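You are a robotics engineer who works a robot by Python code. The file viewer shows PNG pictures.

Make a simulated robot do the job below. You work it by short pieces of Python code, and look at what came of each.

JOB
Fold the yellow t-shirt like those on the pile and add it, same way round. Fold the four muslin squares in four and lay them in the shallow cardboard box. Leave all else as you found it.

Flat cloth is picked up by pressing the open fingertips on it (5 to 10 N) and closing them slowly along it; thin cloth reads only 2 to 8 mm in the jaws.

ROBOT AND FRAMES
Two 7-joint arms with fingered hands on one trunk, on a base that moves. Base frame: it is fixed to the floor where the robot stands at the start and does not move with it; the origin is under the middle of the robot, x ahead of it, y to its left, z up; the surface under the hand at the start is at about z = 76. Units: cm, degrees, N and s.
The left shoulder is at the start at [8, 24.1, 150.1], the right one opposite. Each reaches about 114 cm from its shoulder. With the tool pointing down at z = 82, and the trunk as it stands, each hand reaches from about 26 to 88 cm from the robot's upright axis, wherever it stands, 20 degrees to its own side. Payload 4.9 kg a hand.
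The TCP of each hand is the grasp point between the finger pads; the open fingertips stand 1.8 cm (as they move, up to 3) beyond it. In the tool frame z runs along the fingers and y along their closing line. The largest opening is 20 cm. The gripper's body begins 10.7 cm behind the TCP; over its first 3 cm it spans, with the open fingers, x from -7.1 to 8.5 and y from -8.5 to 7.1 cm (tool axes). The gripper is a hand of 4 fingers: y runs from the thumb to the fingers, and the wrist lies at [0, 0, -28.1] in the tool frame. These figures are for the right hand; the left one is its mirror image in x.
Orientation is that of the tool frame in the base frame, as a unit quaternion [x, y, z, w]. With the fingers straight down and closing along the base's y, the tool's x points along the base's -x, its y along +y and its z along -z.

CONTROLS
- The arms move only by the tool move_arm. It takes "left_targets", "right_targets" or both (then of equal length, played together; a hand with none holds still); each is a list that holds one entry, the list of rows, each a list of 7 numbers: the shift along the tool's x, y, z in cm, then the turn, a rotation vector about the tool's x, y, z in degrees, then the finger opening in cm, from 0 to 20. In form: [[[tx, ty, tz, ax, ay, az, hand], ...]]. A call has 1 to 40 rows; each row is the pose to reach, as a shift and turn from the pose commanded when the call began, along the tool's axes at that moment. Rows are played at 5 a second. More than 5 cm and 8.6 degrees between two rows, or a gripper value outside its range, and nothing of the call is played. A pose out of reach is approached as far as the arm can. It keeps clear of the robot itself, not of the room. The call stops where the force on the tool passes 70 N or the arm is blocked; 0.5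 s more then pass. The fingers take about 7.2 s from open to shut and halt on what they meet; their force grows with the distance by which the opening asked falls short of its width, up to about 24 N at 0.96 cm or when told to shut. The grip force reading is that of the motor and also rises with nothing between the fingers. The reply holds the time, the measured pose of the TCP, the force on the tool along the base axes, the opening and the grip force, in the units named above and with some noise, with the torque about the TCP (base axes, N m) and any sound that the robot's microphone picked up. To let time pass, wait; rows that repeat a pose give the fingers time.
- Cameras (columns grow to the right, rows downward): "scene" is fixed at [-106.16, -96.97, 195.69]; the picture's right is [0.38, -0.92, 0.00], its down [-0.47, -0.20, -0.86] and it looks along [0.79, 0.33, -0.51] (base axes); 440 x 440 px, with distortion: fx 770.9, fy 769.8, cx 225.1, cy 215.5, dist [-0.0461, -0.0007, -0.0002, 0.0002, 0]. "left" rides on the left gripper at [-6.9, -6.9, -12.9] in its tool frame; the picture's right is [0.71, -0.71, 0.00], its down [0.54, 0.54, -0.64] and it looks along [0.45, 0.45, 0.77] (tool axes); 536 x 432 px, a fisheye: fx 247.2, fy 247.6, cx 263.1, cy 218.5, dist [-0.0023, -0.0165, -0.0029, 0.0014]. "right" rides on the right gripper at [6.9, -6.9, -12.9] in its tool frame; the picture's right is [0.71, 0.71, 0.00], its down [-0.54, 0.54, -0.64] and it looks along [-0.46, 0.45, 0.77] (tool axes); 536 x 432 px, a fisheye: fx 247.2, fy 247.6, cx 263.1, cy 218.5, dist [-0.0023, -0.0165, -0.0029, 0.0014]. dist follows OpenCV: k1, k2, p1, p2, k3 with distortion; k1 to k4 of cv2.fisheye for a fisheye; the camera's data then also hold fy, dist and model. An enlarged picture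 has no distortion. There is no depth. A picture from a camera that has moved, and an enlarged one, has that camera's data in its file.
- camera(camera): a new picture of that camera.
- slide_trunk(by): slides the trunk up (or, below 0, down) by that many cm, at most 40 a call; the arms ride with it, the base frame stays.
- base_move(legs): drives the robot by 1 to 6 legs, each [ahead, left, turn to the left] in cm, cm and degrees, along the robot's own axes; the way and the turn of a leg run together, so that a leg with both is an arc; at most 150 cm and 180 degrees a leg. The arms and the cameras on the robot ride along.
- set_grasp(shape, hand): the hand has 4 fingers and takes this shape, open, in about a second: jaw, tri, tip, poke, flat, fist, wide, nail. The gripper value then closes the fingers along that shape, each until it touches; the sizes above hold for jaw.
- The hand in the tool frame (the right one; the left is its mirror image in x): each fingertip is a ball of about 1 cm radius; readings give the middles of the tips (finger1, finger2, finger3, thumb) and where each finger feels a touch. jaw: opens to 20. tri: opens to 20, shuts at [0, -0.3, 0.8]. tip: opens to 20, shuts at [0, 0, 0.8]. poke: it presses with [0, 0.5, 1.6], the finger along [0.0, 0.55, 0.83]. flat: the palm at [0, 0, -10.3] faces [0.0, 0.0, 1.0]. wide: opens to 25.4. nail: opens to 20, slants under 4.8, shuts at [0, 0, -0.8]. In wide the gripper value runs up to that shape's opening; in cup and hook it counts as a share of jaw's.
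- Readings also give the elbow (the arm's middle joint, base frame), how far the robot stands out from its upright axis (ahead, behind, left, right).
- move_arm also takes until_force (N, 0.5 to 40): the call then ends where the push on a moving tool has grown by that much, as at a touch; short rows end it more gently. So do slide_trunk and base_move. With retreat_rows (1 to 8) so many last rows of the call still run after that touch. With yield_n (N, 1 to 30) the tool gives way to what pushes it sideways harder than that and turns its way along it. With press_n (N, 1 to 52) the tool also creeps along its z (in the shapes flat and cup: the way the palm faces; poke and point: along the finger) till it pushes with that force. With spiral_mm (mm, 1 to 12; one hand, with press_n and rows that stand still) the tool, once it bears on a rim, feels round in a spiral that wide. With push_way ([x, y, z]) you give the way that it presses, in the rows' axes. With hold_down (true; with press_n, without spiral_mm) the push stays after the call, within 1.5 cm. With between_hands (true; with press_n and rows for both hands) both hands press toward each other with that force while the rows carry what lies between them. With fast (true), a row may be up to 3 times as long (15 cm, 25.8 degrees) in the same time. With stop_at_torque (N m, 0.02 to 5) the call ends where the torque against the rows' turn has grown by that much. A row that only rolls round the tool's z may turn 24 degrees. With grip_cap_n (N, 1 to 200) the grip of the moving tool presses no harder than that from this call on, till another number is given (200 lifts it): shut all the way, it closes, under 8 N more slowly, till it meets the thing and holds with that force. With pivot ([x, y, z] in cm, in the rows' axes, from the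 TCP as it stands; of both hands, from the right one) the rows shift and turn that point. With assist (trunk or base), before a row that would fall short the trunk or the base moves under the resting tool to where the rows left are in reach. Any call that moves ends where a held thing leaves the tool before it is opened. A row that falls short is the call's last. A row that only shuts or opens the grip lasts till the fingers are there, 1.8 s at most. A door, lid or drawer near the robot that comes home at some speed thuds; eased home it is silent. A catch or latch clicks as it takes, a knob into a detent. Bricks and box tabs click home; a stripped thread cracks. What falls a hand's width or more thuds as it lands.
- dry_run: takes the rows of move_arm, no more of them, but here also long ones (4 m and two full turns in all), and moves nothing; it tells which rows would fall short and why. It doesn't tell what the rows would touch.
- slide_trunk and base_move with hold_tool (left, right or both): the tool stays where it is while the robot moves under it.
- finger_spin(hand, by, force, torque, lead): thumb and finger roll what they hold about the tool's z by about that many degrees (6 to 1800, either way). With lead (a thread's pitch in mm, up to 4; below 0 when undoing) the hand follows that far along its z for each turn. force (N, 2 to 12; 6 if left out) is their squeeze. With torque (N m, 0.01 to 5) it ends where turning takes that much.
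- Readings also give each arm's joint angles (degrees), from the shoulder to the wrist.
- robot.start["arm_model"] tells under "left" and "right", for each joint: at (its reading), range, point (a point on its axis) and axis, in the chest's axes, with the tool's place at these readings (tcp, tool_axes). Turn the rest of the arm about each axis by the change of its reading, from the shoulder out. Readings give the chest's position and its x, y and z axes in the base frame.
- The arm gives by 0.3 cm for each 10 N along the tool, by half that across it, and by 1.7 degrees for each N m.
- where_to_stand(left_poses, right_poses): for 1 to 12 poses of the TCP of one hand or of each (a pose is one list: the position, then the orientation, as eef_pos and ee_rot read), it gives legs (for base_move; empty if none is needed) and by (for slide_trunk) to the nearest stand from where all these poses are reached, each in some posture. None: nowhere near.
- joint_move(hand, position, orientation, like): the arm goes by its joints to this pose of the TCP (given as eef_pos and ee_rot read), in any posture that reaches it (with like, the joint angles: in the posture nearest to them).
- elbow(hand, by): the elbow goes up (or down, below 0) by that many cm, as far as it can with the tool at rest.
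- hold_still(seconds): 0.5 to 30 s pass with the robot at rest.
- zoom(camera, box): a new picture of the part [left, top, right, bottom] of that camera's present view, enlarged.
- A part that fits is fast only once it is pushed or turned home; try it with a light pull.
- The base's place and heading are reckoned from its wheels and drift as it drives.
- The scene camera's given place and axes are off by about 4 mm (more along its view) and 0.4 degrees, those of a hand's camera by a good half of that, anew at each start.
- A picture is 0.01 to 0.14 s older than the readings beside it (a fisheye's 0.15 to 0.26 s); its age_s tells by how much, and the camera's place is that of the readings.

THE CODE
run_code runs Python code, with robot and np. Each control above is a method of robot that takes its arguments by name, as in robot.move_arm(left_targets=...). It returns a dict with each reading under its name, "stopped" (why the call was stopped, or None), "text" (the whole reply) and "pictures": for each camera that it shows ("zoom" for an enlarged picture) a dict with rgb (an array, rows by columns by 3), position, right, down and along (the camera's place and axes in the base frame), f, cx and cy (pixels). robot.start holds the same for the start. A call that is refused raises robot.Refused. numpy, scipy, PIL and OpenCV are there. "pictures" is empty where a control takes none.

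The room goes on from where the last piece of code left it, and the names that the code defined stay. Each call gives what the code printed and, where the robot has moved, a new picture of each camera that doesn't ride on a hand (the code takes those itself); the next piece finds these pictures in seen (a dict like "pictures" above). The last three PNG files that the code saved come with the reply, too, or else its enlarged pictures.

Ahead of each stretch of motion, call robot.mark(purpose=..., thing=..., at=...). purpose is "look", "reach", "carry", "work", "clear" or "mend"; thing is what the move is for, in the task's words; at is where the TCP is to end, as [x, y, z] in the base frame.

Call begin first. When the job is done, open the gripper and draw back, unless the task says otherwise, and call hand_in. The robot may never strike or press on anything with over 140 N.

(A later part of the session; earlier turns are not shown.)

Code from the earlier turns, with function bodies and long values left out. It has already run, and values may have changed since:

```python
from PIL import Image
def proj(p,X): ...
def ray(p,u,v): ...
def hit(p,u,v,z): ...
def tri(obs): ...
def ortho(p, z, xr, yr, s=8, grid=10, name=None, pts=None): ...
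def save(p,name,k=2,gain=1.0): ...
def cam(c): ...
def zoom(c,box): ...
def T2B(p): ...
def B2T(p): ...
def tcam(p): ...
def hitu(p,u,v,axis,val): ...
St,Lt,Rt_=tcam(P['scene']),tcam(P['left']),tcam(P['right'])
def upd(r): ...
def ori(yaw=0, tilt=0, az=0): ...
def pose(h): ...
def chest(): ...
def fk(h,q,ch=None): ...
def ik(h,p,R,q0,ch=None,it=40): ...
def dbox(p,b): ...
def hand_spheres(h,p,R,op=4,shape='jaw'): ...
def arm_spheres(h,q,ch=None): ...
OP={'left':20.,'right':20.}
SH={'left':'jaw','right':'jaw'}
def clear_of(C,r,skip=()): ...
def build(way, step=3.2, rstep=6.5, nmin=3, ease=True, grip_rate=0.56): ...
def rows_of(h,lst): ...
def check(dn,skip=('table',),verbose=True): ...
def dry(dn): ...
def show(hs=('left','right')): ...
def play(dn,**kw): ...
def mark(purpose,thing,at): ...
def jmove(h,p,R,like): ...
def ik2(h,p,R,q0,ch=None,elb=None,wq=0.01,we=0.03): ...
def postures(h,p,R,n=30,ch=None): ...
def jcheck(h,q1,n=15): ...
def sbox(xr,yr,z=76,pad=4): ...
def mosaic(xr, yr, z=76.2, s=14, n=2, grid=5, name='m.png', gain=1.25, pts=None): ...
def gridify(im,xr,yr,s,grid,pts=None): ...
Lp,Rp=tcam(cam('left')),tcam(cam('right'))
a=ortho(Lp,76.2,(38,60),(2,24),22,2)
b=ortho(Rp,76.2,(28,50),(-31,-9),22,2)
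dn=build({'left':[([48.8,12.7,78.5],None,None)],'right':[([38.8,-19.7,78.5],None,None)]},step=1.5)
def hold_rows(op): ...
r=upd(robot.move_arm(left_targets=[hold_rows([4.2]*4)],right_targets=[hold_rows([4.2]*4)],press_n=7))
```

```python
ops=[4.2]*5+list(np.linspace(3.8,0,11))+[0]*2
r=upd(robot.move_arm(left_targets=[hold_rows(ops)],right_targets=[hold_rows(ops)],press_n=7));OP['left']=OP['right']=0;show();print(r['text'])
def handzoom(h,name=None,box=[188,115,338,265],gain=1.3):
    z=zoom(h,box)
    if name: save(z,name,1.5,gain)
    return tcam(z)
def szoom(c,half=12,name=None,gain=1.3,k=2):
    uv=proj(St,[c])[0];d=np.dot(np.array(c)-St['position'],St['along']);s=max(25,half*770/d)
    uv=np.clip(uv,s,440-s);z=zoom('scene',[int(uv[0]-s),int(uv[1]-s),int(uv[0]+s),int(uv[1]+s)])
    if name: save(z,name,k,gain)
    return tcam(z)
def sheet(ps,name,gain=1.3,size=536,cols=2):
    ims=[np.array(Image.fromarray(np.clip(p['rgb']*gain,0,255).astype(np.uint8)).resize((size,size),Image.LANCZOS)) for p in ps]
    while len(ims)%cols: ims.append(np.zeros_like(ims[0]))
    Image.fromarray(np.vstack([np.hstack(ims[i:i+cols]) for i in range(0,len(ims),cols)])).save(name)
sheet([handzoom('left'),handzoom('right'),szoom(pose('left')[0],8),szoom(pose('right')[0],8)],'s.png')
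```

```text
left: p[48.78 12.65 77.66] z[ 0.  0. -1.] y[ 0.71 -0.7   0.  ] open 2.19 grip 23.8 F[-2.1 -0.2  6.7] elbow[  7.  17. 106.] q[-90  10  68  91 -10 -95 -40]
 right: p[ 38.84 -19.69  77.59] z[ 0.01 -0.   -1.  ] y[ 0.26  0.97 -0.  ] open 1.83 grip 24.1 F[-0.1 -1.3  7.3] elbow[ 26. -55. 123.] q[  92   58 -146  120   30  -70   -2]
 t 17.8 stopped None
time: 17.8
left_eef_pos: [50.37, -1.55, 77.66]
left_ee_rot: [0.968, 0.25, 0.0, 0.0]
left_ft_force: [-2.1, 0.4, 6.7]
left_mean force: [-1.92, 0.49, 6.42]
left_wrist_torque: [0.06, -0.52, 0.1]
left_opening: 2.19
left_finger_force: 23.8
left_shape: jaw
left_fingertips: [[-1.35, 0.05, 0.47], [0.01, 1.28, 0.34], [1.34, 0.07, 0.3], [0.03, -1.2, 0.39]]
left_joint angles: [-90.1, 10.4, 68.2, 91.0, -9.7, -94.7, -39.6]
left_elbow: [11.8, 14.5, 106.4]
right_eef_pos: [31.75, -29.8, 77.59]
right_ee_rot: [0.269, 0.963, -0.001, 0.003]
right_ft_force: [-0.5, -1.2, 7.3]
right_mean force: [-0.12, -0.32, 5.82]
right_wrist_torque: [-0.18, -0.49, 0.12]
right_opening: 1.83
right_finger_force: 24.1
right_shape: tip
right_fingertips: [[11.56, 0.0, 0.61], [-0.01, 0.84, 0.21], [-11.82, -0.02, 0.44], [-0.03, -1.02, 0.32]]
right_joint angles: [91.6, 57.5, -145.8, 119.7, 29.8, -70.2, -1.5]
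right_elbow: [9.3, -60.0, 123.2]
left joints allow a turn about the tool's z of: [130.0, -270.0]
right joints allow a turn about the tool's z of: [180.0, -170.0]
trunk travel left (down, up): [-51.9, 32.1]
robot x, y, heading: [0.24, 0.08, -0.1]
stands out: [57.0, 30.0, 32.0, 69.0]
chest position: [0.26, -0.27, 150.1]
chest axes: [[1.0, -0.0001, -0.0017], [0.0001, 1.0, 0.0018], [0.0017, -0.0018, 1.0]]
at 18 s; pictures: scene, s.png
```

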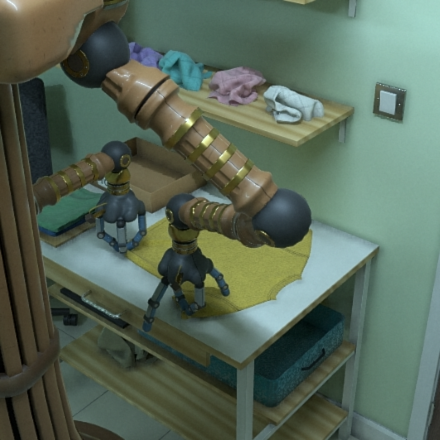

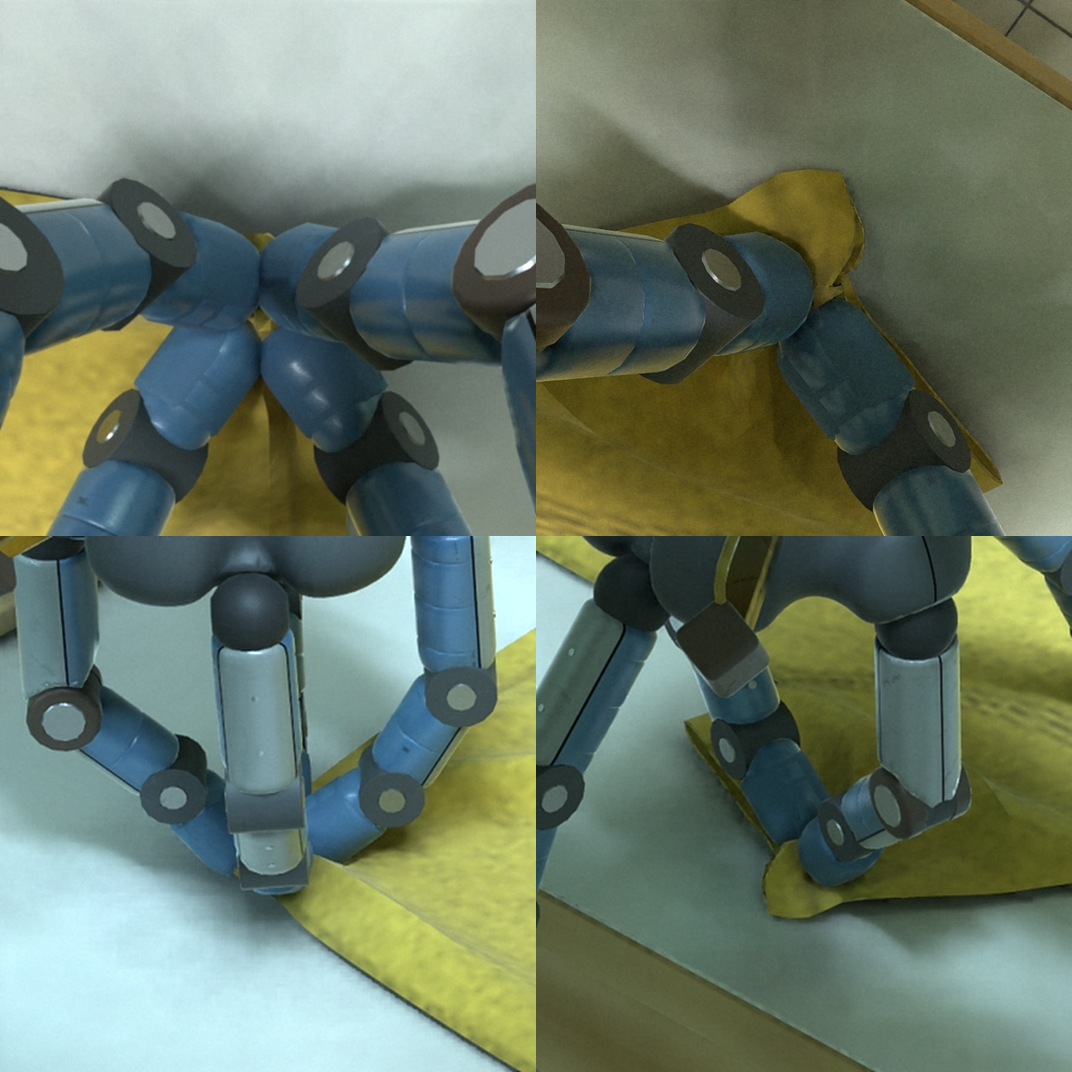

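```python
mark('work','yellow t-shirt',[27,-20,81])
gL,gR=pose('left')[0].copy(),pose('right')[0].copy()
dn=build({'left':[(gL+[-0.3,0,2],None,None),(gL+[-2,0,3.5],None,None)],'right':[(gR+[-0.3,0,2],None,None),(gR+[-2,0,3.5],None,None)]},step=1.5)
r=play(dn);show();print(r['left_fingertips'],r['right_fingertips'])
sheet([handzoom('left'),handzoom('right'),szoom(pose('left')[0],10),szoom(pose('right')[0],10)],'s.png')
szoom([60,-10,78],35,'z.png')
```

```text
left: p[46.76 12.63 80.96] z[ 0.  0. -1.] y[ 0.71 -0.7   0.  ] open 2.19 grip 24.1 F[ 0.1  1.4 -0.5] elbow[  6.  21. 106.] q[ -92    5   64   98   -4 -100  -34]
 right: p[ 36.83 -19.66  80.95] z[-0. -0. -1.] y[ 0.26  0.97 -0.  ] open 1.74 grip 23.6 F[0.7 0.1 0.2] elbow[ 24. -56. 124.] q[  94   59 -147  126   29  -74    0]
 t 19.7 stopped None
[[-1.35, 0.05, 0.47], [-0.05, 1.16, 0.36], [1.34, 0.07, 0.3], [0.03, -1.2, 0.39]] [[11.56, 0.0, 0.61], [-0.01, 0.84, 0.21], [-11.53, -0.01, 0.58], [-0.03, -1.02, 0.32]]
at 20 s; pictures: scene, s.png, z.png
```

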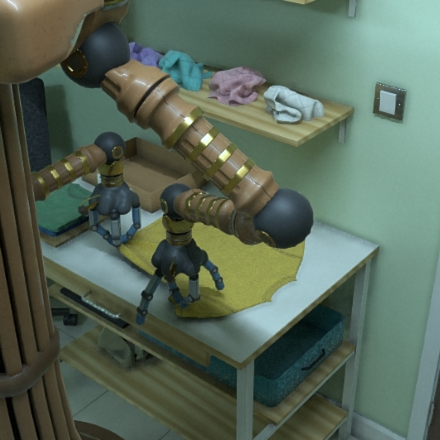

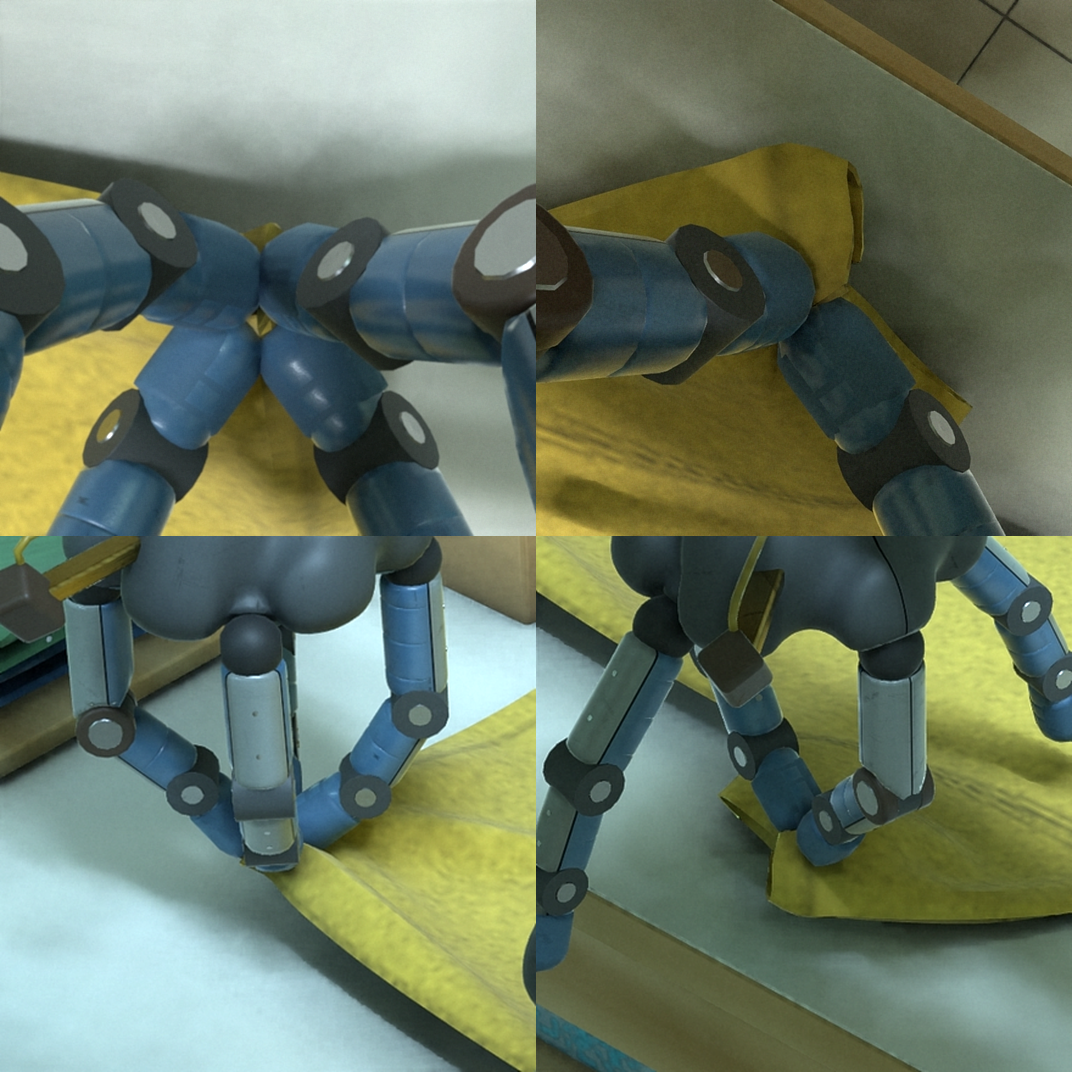

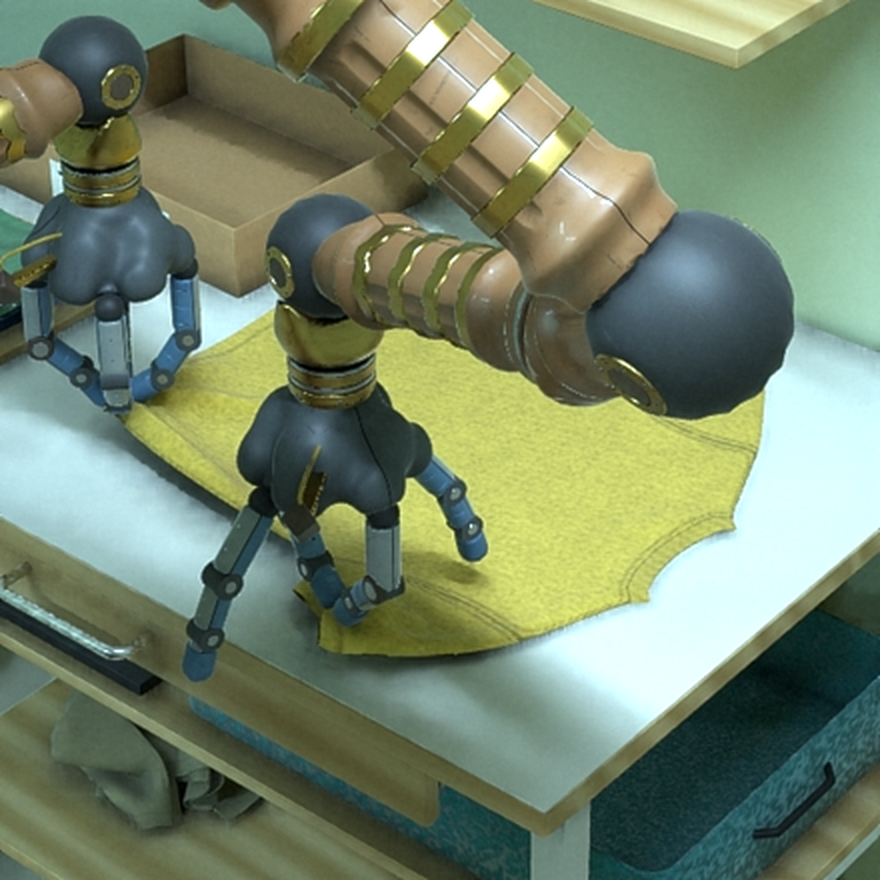

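```python
dn=build({'left':[(gL+[-9,0,3.5],None,None)],'right':[(gR+[-9,0,3.5],None,None)]},step=1.5)
print(dry(dn)[:200])
r=play(dn);show()
raw=mosaic((22,90),(-42,22),76.3,14,3)
Lp,Rp=tcam(cam('left')),tcam(cam('right'))
a=ortho(Lp,76.3,(22,90),(-42,22),8,5);b=ortho(Rp,76.3,(22,90),(-42,22),8,5)
Image.fromarray(np.hstack([a,b])).save('o.png')
```

```text
right hand would fall short: row 2, 3, 4, 5, 6, 7 (row 2: joint 1, 3 at its end (1 is at the shoulder); short by 1.4 cm and 0.0 degrees; another posture of the arm reaches the last pose; with assist t
 left: p[44.99 12.72 81.03] z[ 0.  0. -1.] y[ 0.71 -0.7   0.  ] open 2.19 grip 23.9 F[-1.  -0.5 -0.5] elbow[  5.  24. 105.] q[ -95    0   63  101    0 -101  -29]
 right: p[ 36.47 -19.64  80.96] z[-0. -0. -1.] y[ 0.26  0.97 -0.  ] open 1.74 grip 23.9 F[-1.5  0.5 -1. ] elbow[ 17. -54. 120.] q[ 106   53 -147  126   26  -80  -12]
 t 20.9 stopped None
at 21 s; pictures: scene, m.png, o.png
```

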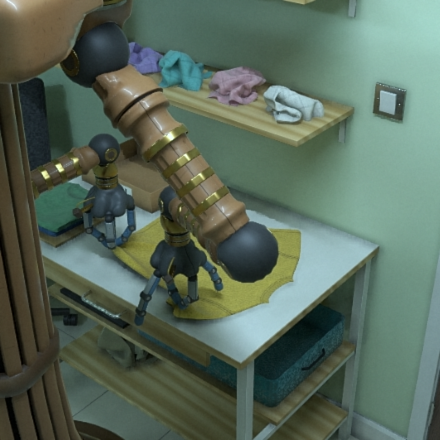

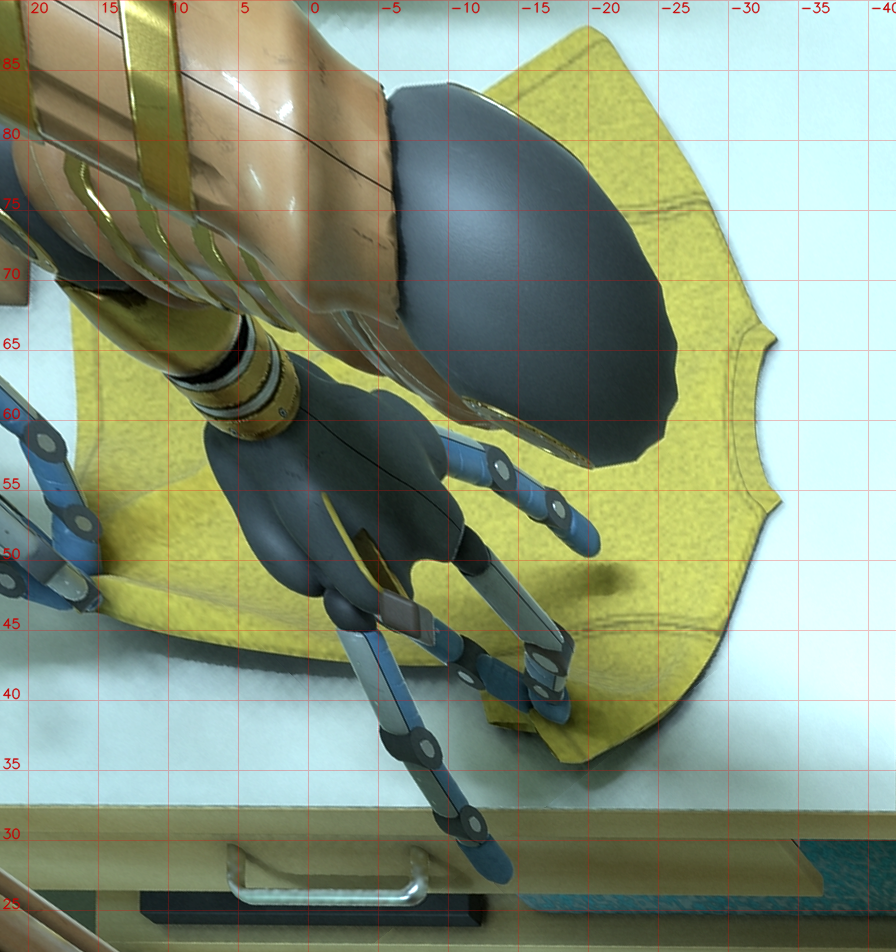

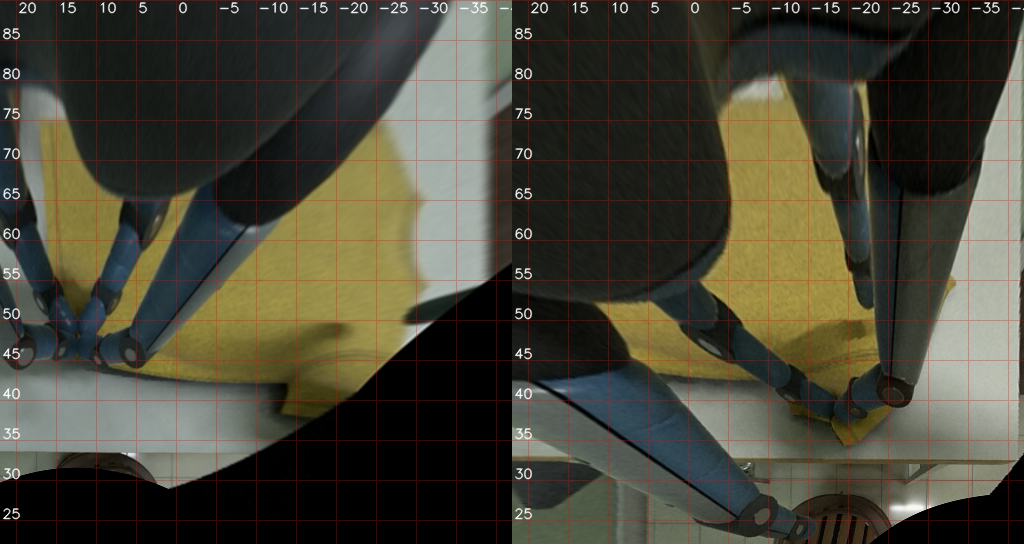

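```python
r=upd(robot.base_move(legs=[[-2,0.5,-16.2]],hold_tool='both'));show();print(r['text'])
def drypass(dn):
    t=dry(dn);ok=t.startswith('every row is in reach')
    if not ok: print('DRY:',t[:600])
    return ok
dn=build({'left':[(gL+[-10,0,3.5],None,None)],'right':[(gR+[-8.5,0,3.5],None,None)]},step=1.5)
print(drypass(dn))
```

```text
left: p[44.93 12.64 81.  ] z[ 0. -0. -1.] y[ 0.7  -0.71  0.  ] open 2.19 grip 23.6 F[-0.3 -0.6  0.1] elbow[  8.  32. 106.] q[ -81  -13   54  108   10 -100  -16]
 right: p[ 36.34 -19.71  80.99] z[-0. -0. -1.] y[ 0.26  0.96 -0.  ] open 1.74 grip 24.1 F[-1.1 -1.3 -0.6] elbow[ 10. -51. 114.] q[  88   41 -134  119   28  -88  -22]
 t 24.3 stopped None
time: 24.3
left_eef_pos: [46.67, -0.48, 81.0]
left_ee_rot: [0.969, 0.245, 0.001, 0.001]
left_ft_force: [-0.5, -0.5, 0.1]
left_wrist_torque: [0.03, -0.29, -0.11]
left_opening: 2.19
left_finger_force: 23.6
left_shape: jaw
left_fingertips: [[-1.35, 0.05, 0.47], [-0.05, 1.16, 0.36], [1.34, 0.07, 0.3], [0.03, -1.2, 0.39]]
left_joint angles: [-81.1, -12.7, 54.4, 107.7, 10.3, -99.9, -16.2]
left_elbow: [16.9, 28.6, 106.0]
right_eef_pos: [29.35, -29.12, 80.99]
right_ee_rot: [0.272, 0.962, -0.001, -0.001]
right_ft_force: [-1.4, -0.9, -0.6]
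right_wrist_torque: [0.23, -0.39, 0.09]
right_opening: 1.74
right_finger_force: 24.1
right_shape: tip
right_fingertips: [[11.56, 0.0, 0.61], [-0.01, 0.84, 0.21], [-11.53, -0.01, 0.58], [-0.03, -1.02, 0.32]]
right_joint angles: [88.5, 41.1, -134.3, 118.7, 27.9, -87.8, -22.1]
right_elbow: [-5.1, -51.7, 114.5]
trunk travel left (down, up): [-51.9, 32.1]
robot x, y, heading: [-1.57, 0.95, -16.2]
stands out: [54.0, 30.0, 40.0, 60.0]
chest position: [-1.58, 0.57, 150.11]
chest axes: [[0.9598, -0.2807, -0.0024], [0.2807, 0.9598, 0.0008], [0.002, -0.0014, 1.0]]
True
at 24 s; pictures: scene
```

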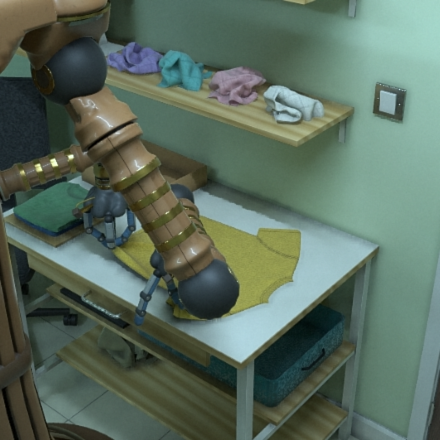

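```python
dn=build({'left':[([38.5,12.65,81],None,None)],'right':[([29.4,-19.7,81],None,None)]},step=1.5)
if drypass(dn):
    r=play(dn);show()
    raw=mosaic((22,90),(-42,22),76.3,14,3)
    Lp,Rp=tcam(cam('left')),tcam(cam('right'))
    a=ortho(Lp,76.3,(22,90),(-42,22),8,5);b=ortho(Rp,76.3,(22,90),(-42,22),8,5)
    Image.fromarray(np.hstack([a,b])).save('o.png')
```

```text
left: p[38.51 12.64 81.03] z[ 0. -0. -1.] y[ 0.7  -0.71  0.  ] open 2.19 grip 23.8 F[-0.1  0.6  0.7] elbow[  6.  38. 107.] q[-78 -22  42 115  15 -98  -5]
 right: p[ 29.39 -19.71  81.02] z[ 0. -0. -1.] y[ 0.26  0.96 -0.  ] open 1.74 grip 23.5 F[ 0.9 -0.8  1.9] elbow[ 10. -55. 118.] q[  87   49 -144  125   26  -83  -10]
 t 26.4 stopped None
at 27 s; pictures: scene, m.png, o.png
```

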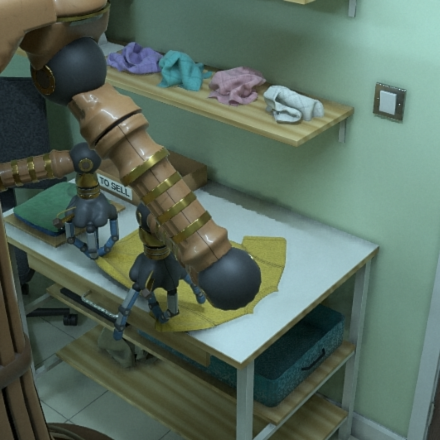

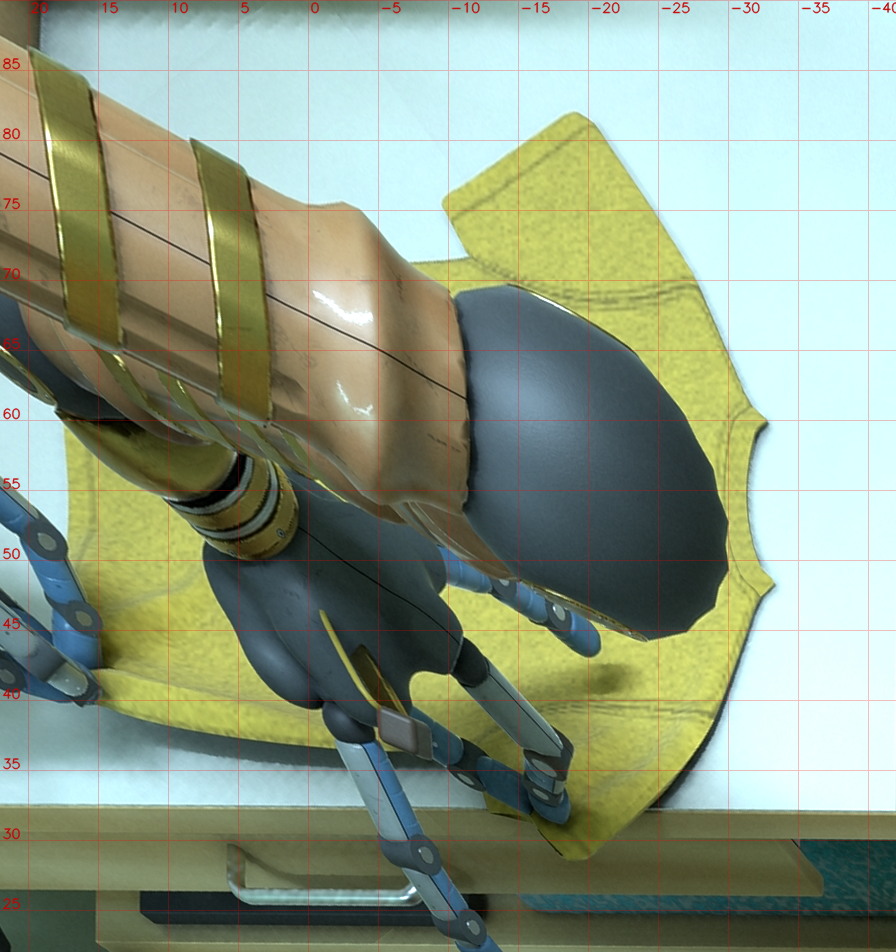

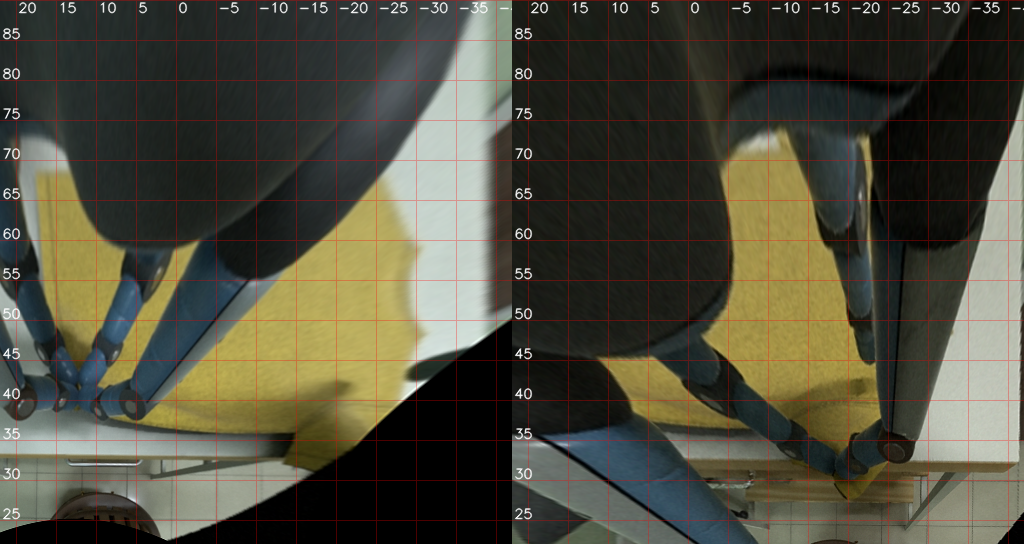

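```python
mark('work','yellow t-shirt',[55.5,-18,82])
dn=build({'left':[([40,13.1,82],None,None),([42.5,13.7,82.7],None,None),([44.5,14.2,82.2],None,None),([45.3,14.5,81.3],None,None)],
          'right':[([34.3,-19.3,87],None,None),([44,-18.7,90],None,None),([52,-18.2,87],None,None),([55,-18,83],None,None)]},step=2.2)
check(dn)
if drypass(dn):
    r=play(dn);show()
    szoom([50,-8,78],32,'z.png')
    Lp,Rp=tcam(cam('left')),tcam(cam('right'))
    save(Lp,'l.png',1.6,1.3);save(Rp,'r.png',1.6,1.3)
```

```text
check left hand (12.3, 'pile', 16) arm (20.4, 'shelf', 16) ikerr 0 q [ -81.  -13.   56.  107.   11. -100.  -18.]
 check right hand (10.3, 'shelf', 16) arm (10.5, 'shelf', 16) ikerr 0 q [  57.   43. -103.   97.   41.  -87.  -27.]
 rows 17 hand-hand (20.0, 1)
 left: p[45.31 14.55 81.27] z[ 0. -0. -1.] y[ 0.7  -0.71  0.  ] open 2.19 grip 24.2 F[0.1 0.4 0.1] elbow[  8.  33. 106.] q[ -81  -14   56  108   12 -100  -17]
 right: p[ 55.01 -17.97  82.98] z[ 0. -0. -1.] y[ 0.26  0.96 -0.  ] open 1.71 grip 24.1 F[-0.3 -0.6 -0.1] elbow[ 25. -47. 116.] q[  57   42 -104   98   41  -87  -27]
 t 30.8 stopped None
at 32 s; pictures: scene, z.png, l.png, r.png
```

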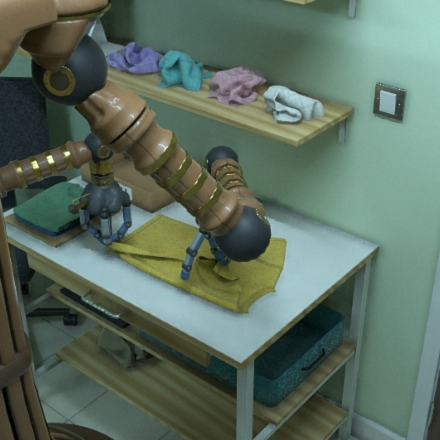

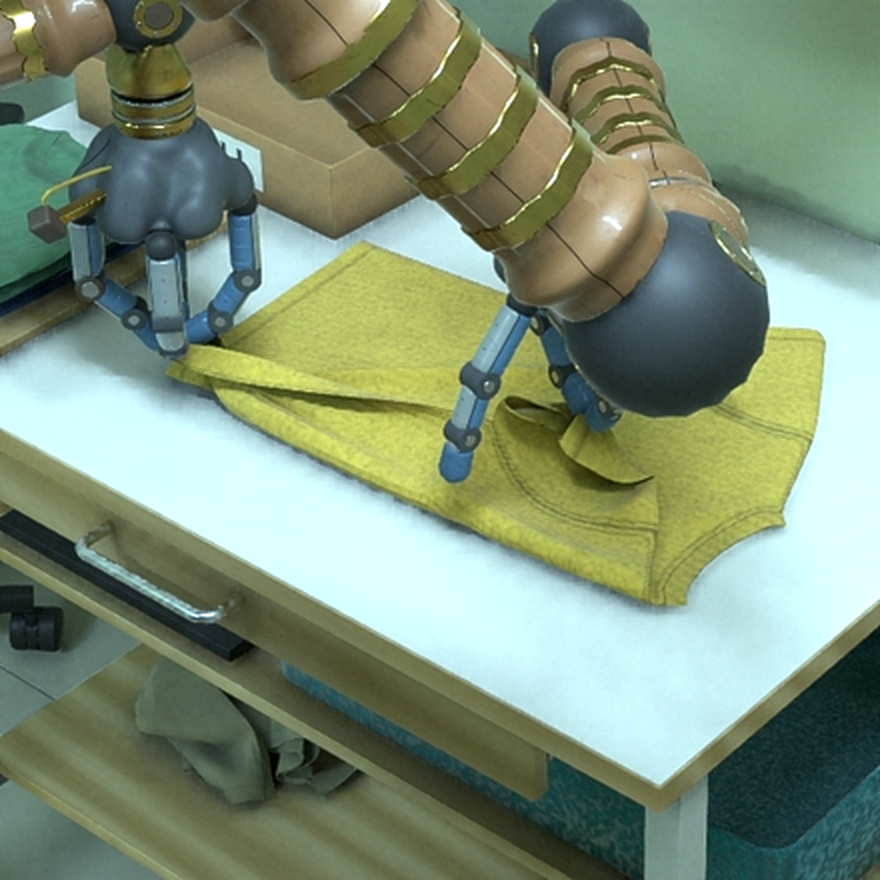

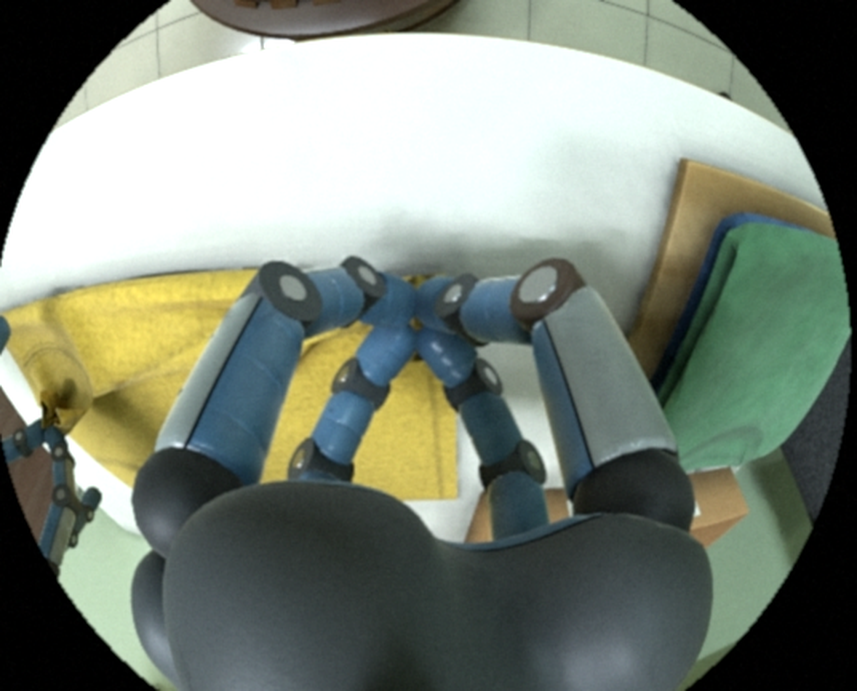

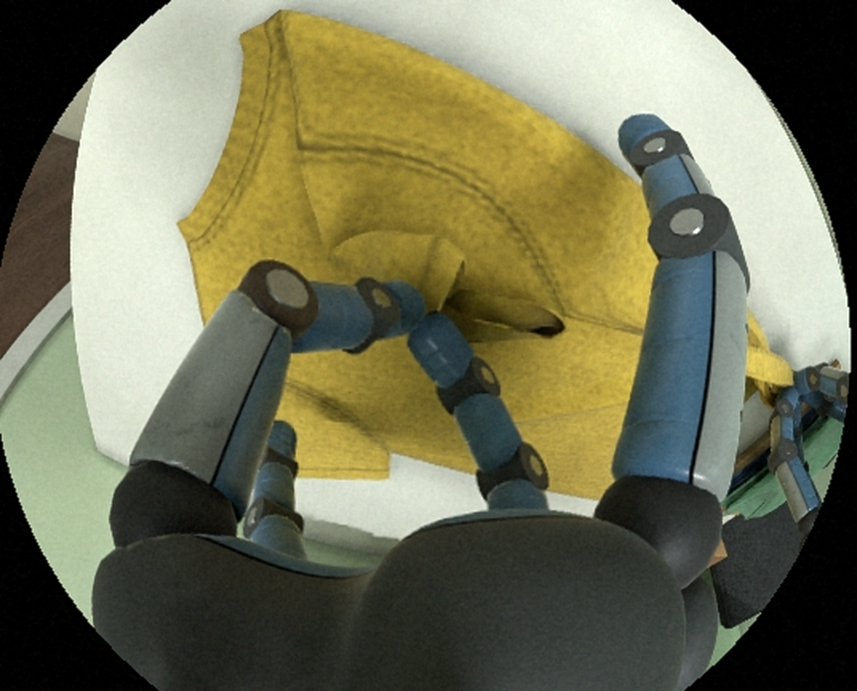

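```python
raw=mosaic((32,88),(-42,22),76.6,15,3)
Lp,Rp=tcam(cam('left')),tcam(cam('right'))
a=ortho(Lp,76.6,(32,88),(-42,22),8,5);b=ortho(Rp,76.6,(32,88),(-42,22),8,5)
Image.fromarray(np.hstack([a,b])).save('o.png')
szoom([45,10,78],10,'z.png')
```

```text
at 32 s; pictures: m.png, o.png, z.png
```

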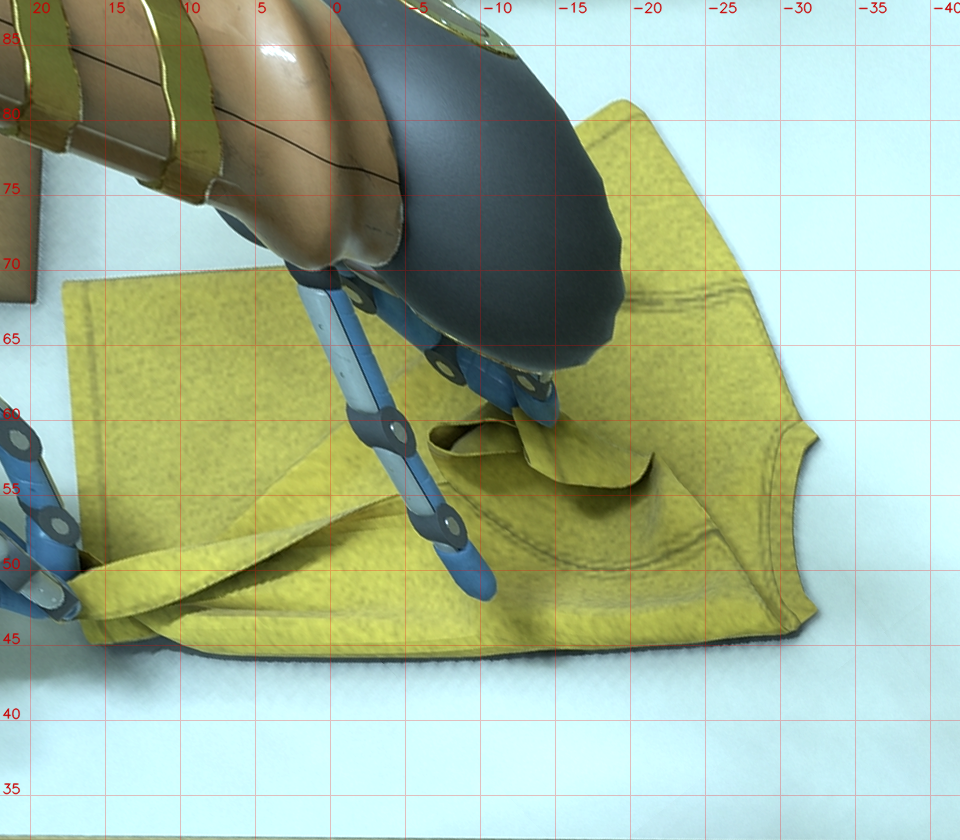

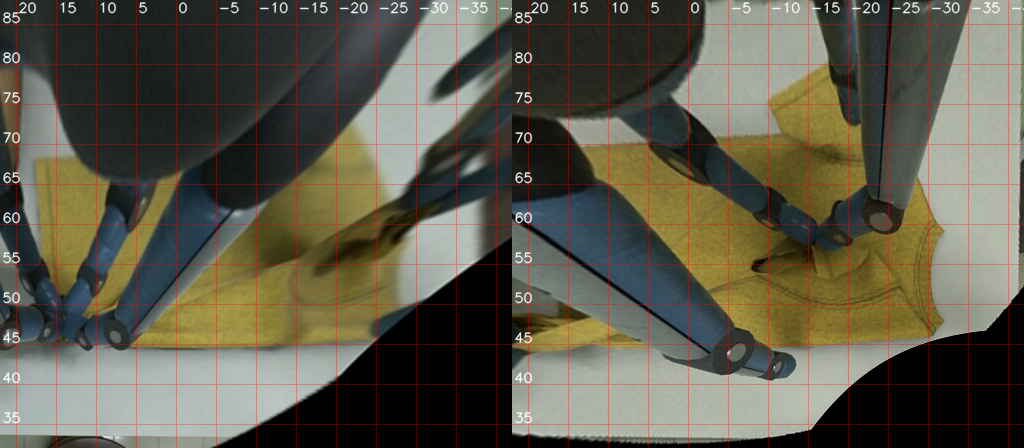

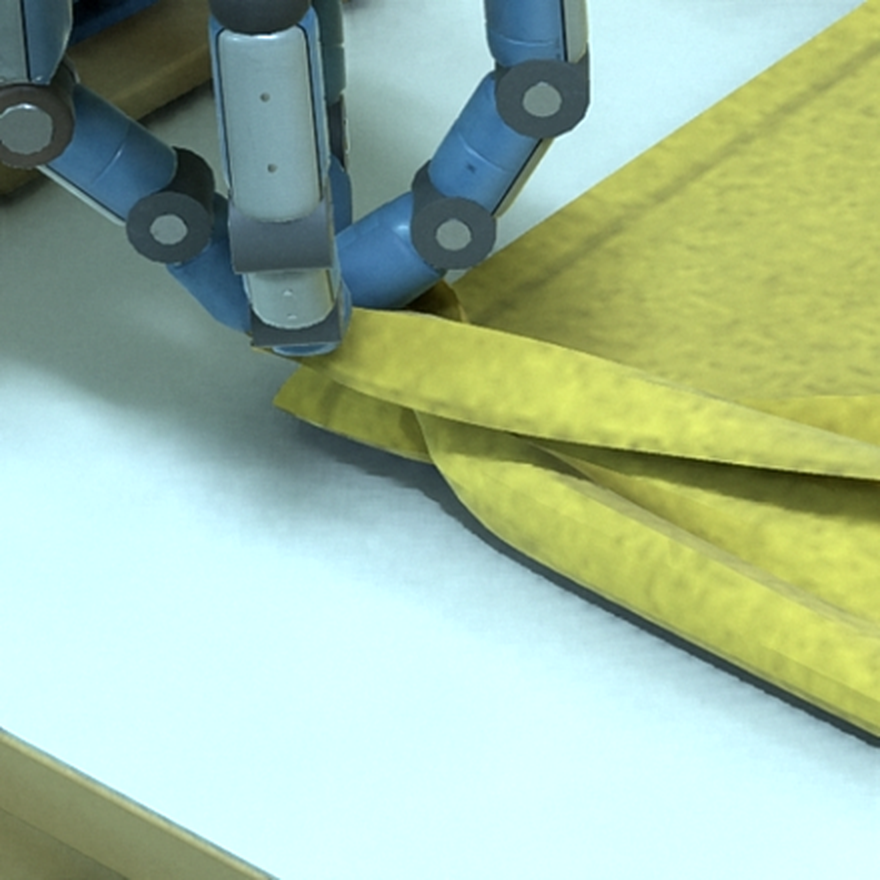

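```python
mark('mend','yellow t-shirt',[54,-18,80])
dn=build({'left':[([43,14.5,81.3],None,None),([40.3,14.4,80.3],None,None),([42,14.5,80.5],None,None),([43.8,14.5,79.8],None,None)],
          'right':[([47.5,-18.2,88.5],None,None),([40.8,-18.5,88],None,None),([47.5,-18.2,85.5],None,None),([54,-18,80],None,None)]},step=2.2)
check(dn)
if drypass(dn):
    r=play(dn);show()
    szoom([50,-8,78],32,'z.png')
    raw=mosaic((32,88),(-42,22),76.6,15,3)
    Lp,Rp=tcam(cam('left')),tcam(cam('right'))
    a=ortho(Lp,76.6,(32,88),(-42,22),8,5);b=ortho(Rp,76.6,(32,88),(-42,22),8,5)
    Image.fromarray(np.hstack([a,b])).save('o.png')
```

```text
check left hand (11.7, 'pile', 16) arm (20.6, 'shelf', 0) ikerr 0 q [-80. -16.  53. 108.  12. -98. -15.]
 check right hand (10.9, 'shelf', 0) arm (11.1, 'shelf', 0) ikerr 0 q [  59.   41. -105.   95.   39.  -84.  -28.]
 rows 17 hand-hand (20.6, 11)
 left: p[43.78 14.49 79.8 ] z[ 0.  0. -1.] y[ 0.7  -0.71  0.  ] open 2.19 grip 23.9 F[-1.   0.9  1.1] elbow[  7.  35. 106.] q[-80 -16  52 108  13 -98 -14]
 right: p[ 54.   -18.08  79.97] z[-0. -0. -1.] y[ 0.26  0.96 -0.  ] open 1.68 grip 23.8 F[0.4 0.5 1. ] elbow[ 24. -46. 116.] q[  59   41 -106   96   39  -84  -27]
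 t 35.5 stopped None
at 44 s; pictures: scene, z.png, m.png, o.png
```

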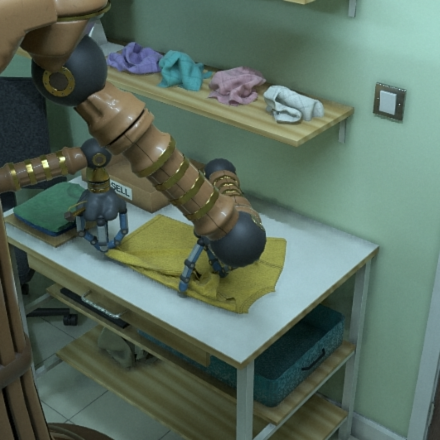

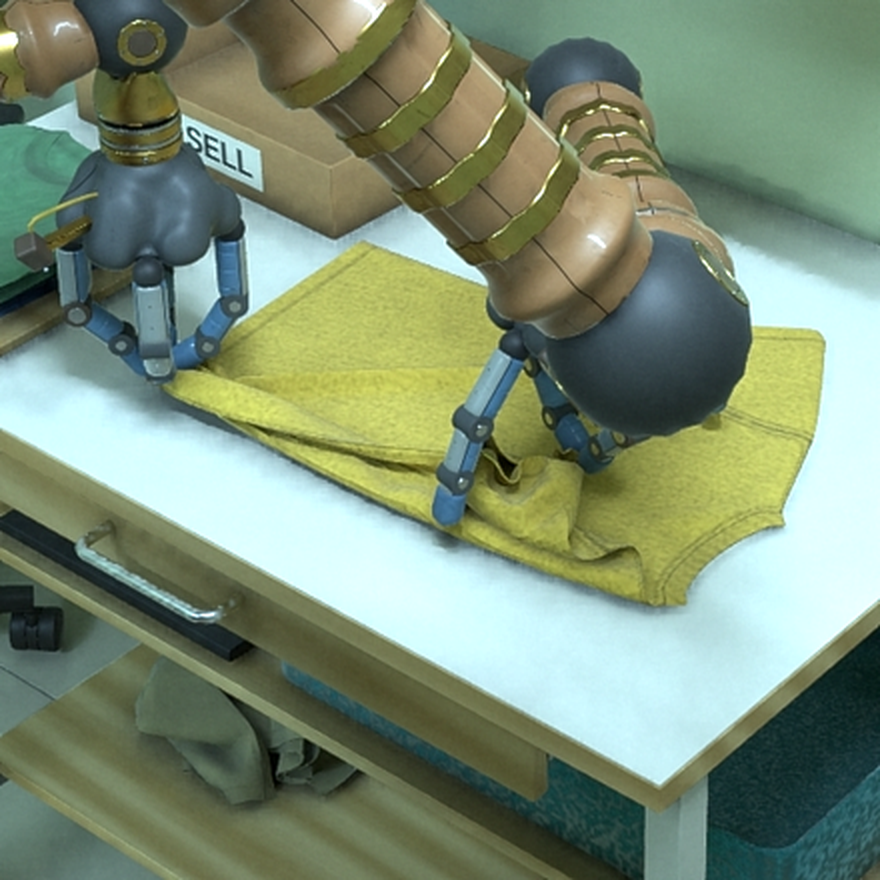

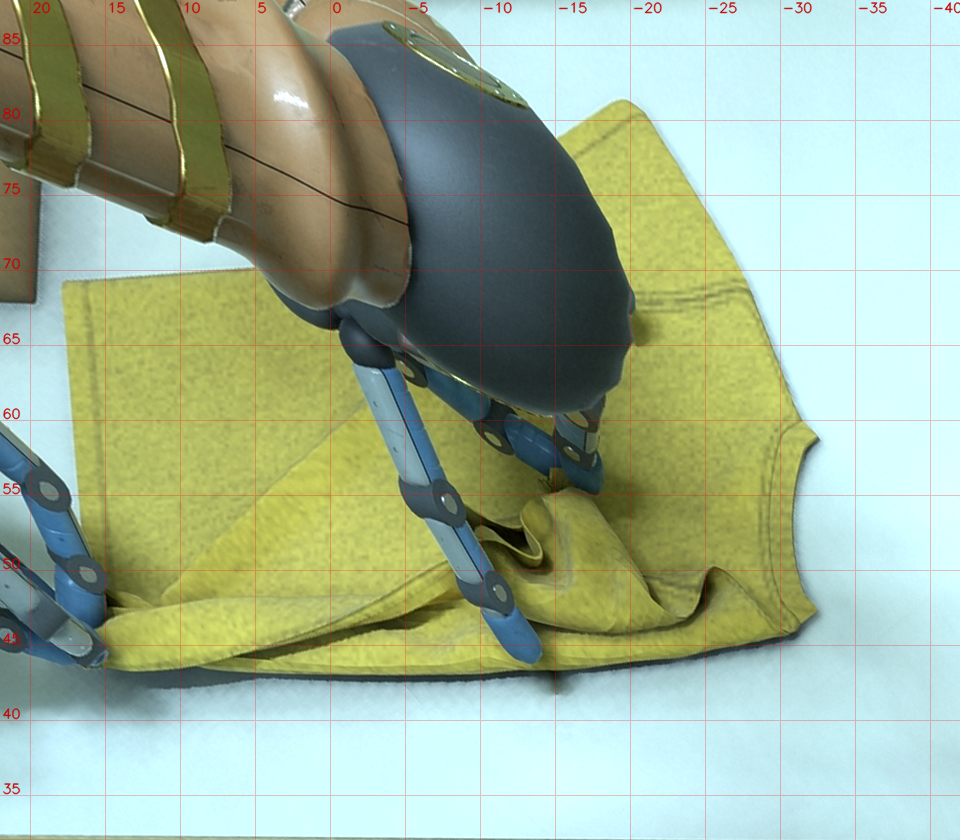

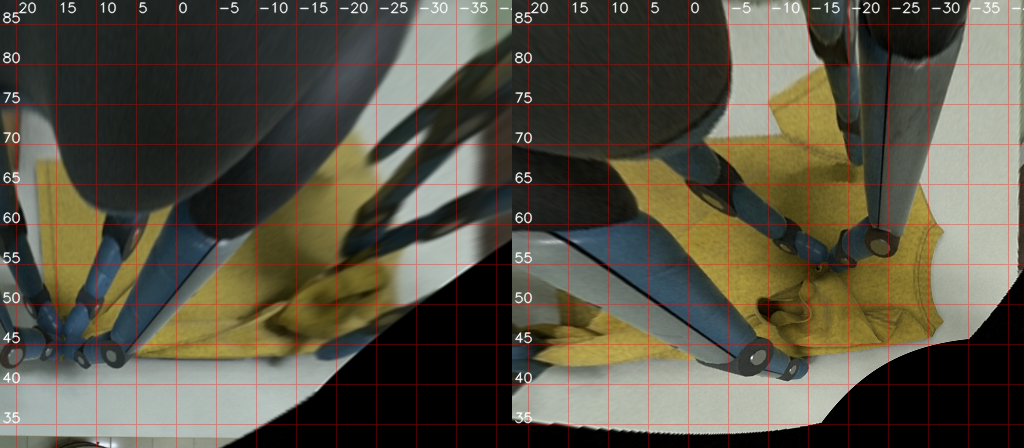

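```python
mark('work','yellow t-shirt',[59,-18.5,80])
dn=build({'left':[([45,14.5,79.8],None,None)],'right':[([59,-18.3,80],None,None)]},step=1.5)
if drypass(dn):
    r=play(dn);show()
    szoom([50,-8,78],32,'z.png')
    raw=mosaic((32,88),(-42,22),76.6,15,3)
    Lp,Rp=tcam(cam('left')),tcam(cam('right'))
    save(Rp,'r.png',1.6,1.3)
```

```text
left: p[44.97 14.54 79.78] z[ 0. -0. -1.] y[ 0.7  -0.71  0.  ] open 2.19 grip 23.8 F[-0.5  0.5  0.9] elbow[  8.  34. 106.] q[-80 -14  54 107  12 -98 -17]
 right: p[ 59.01 -18.25  80.02] z[-0. -0. -1.] y[ 0.26  0.96 -0.  ] open 1.62 grip 24.1 F[-1.4  0.3  1.7] elbow[ 28. -44. 117.] q[ 51  42 -99  88  42 -83 -30]
 t 46.2 stopped None
at 55 s; pictures: scene, z.png, m.png, r.png
```

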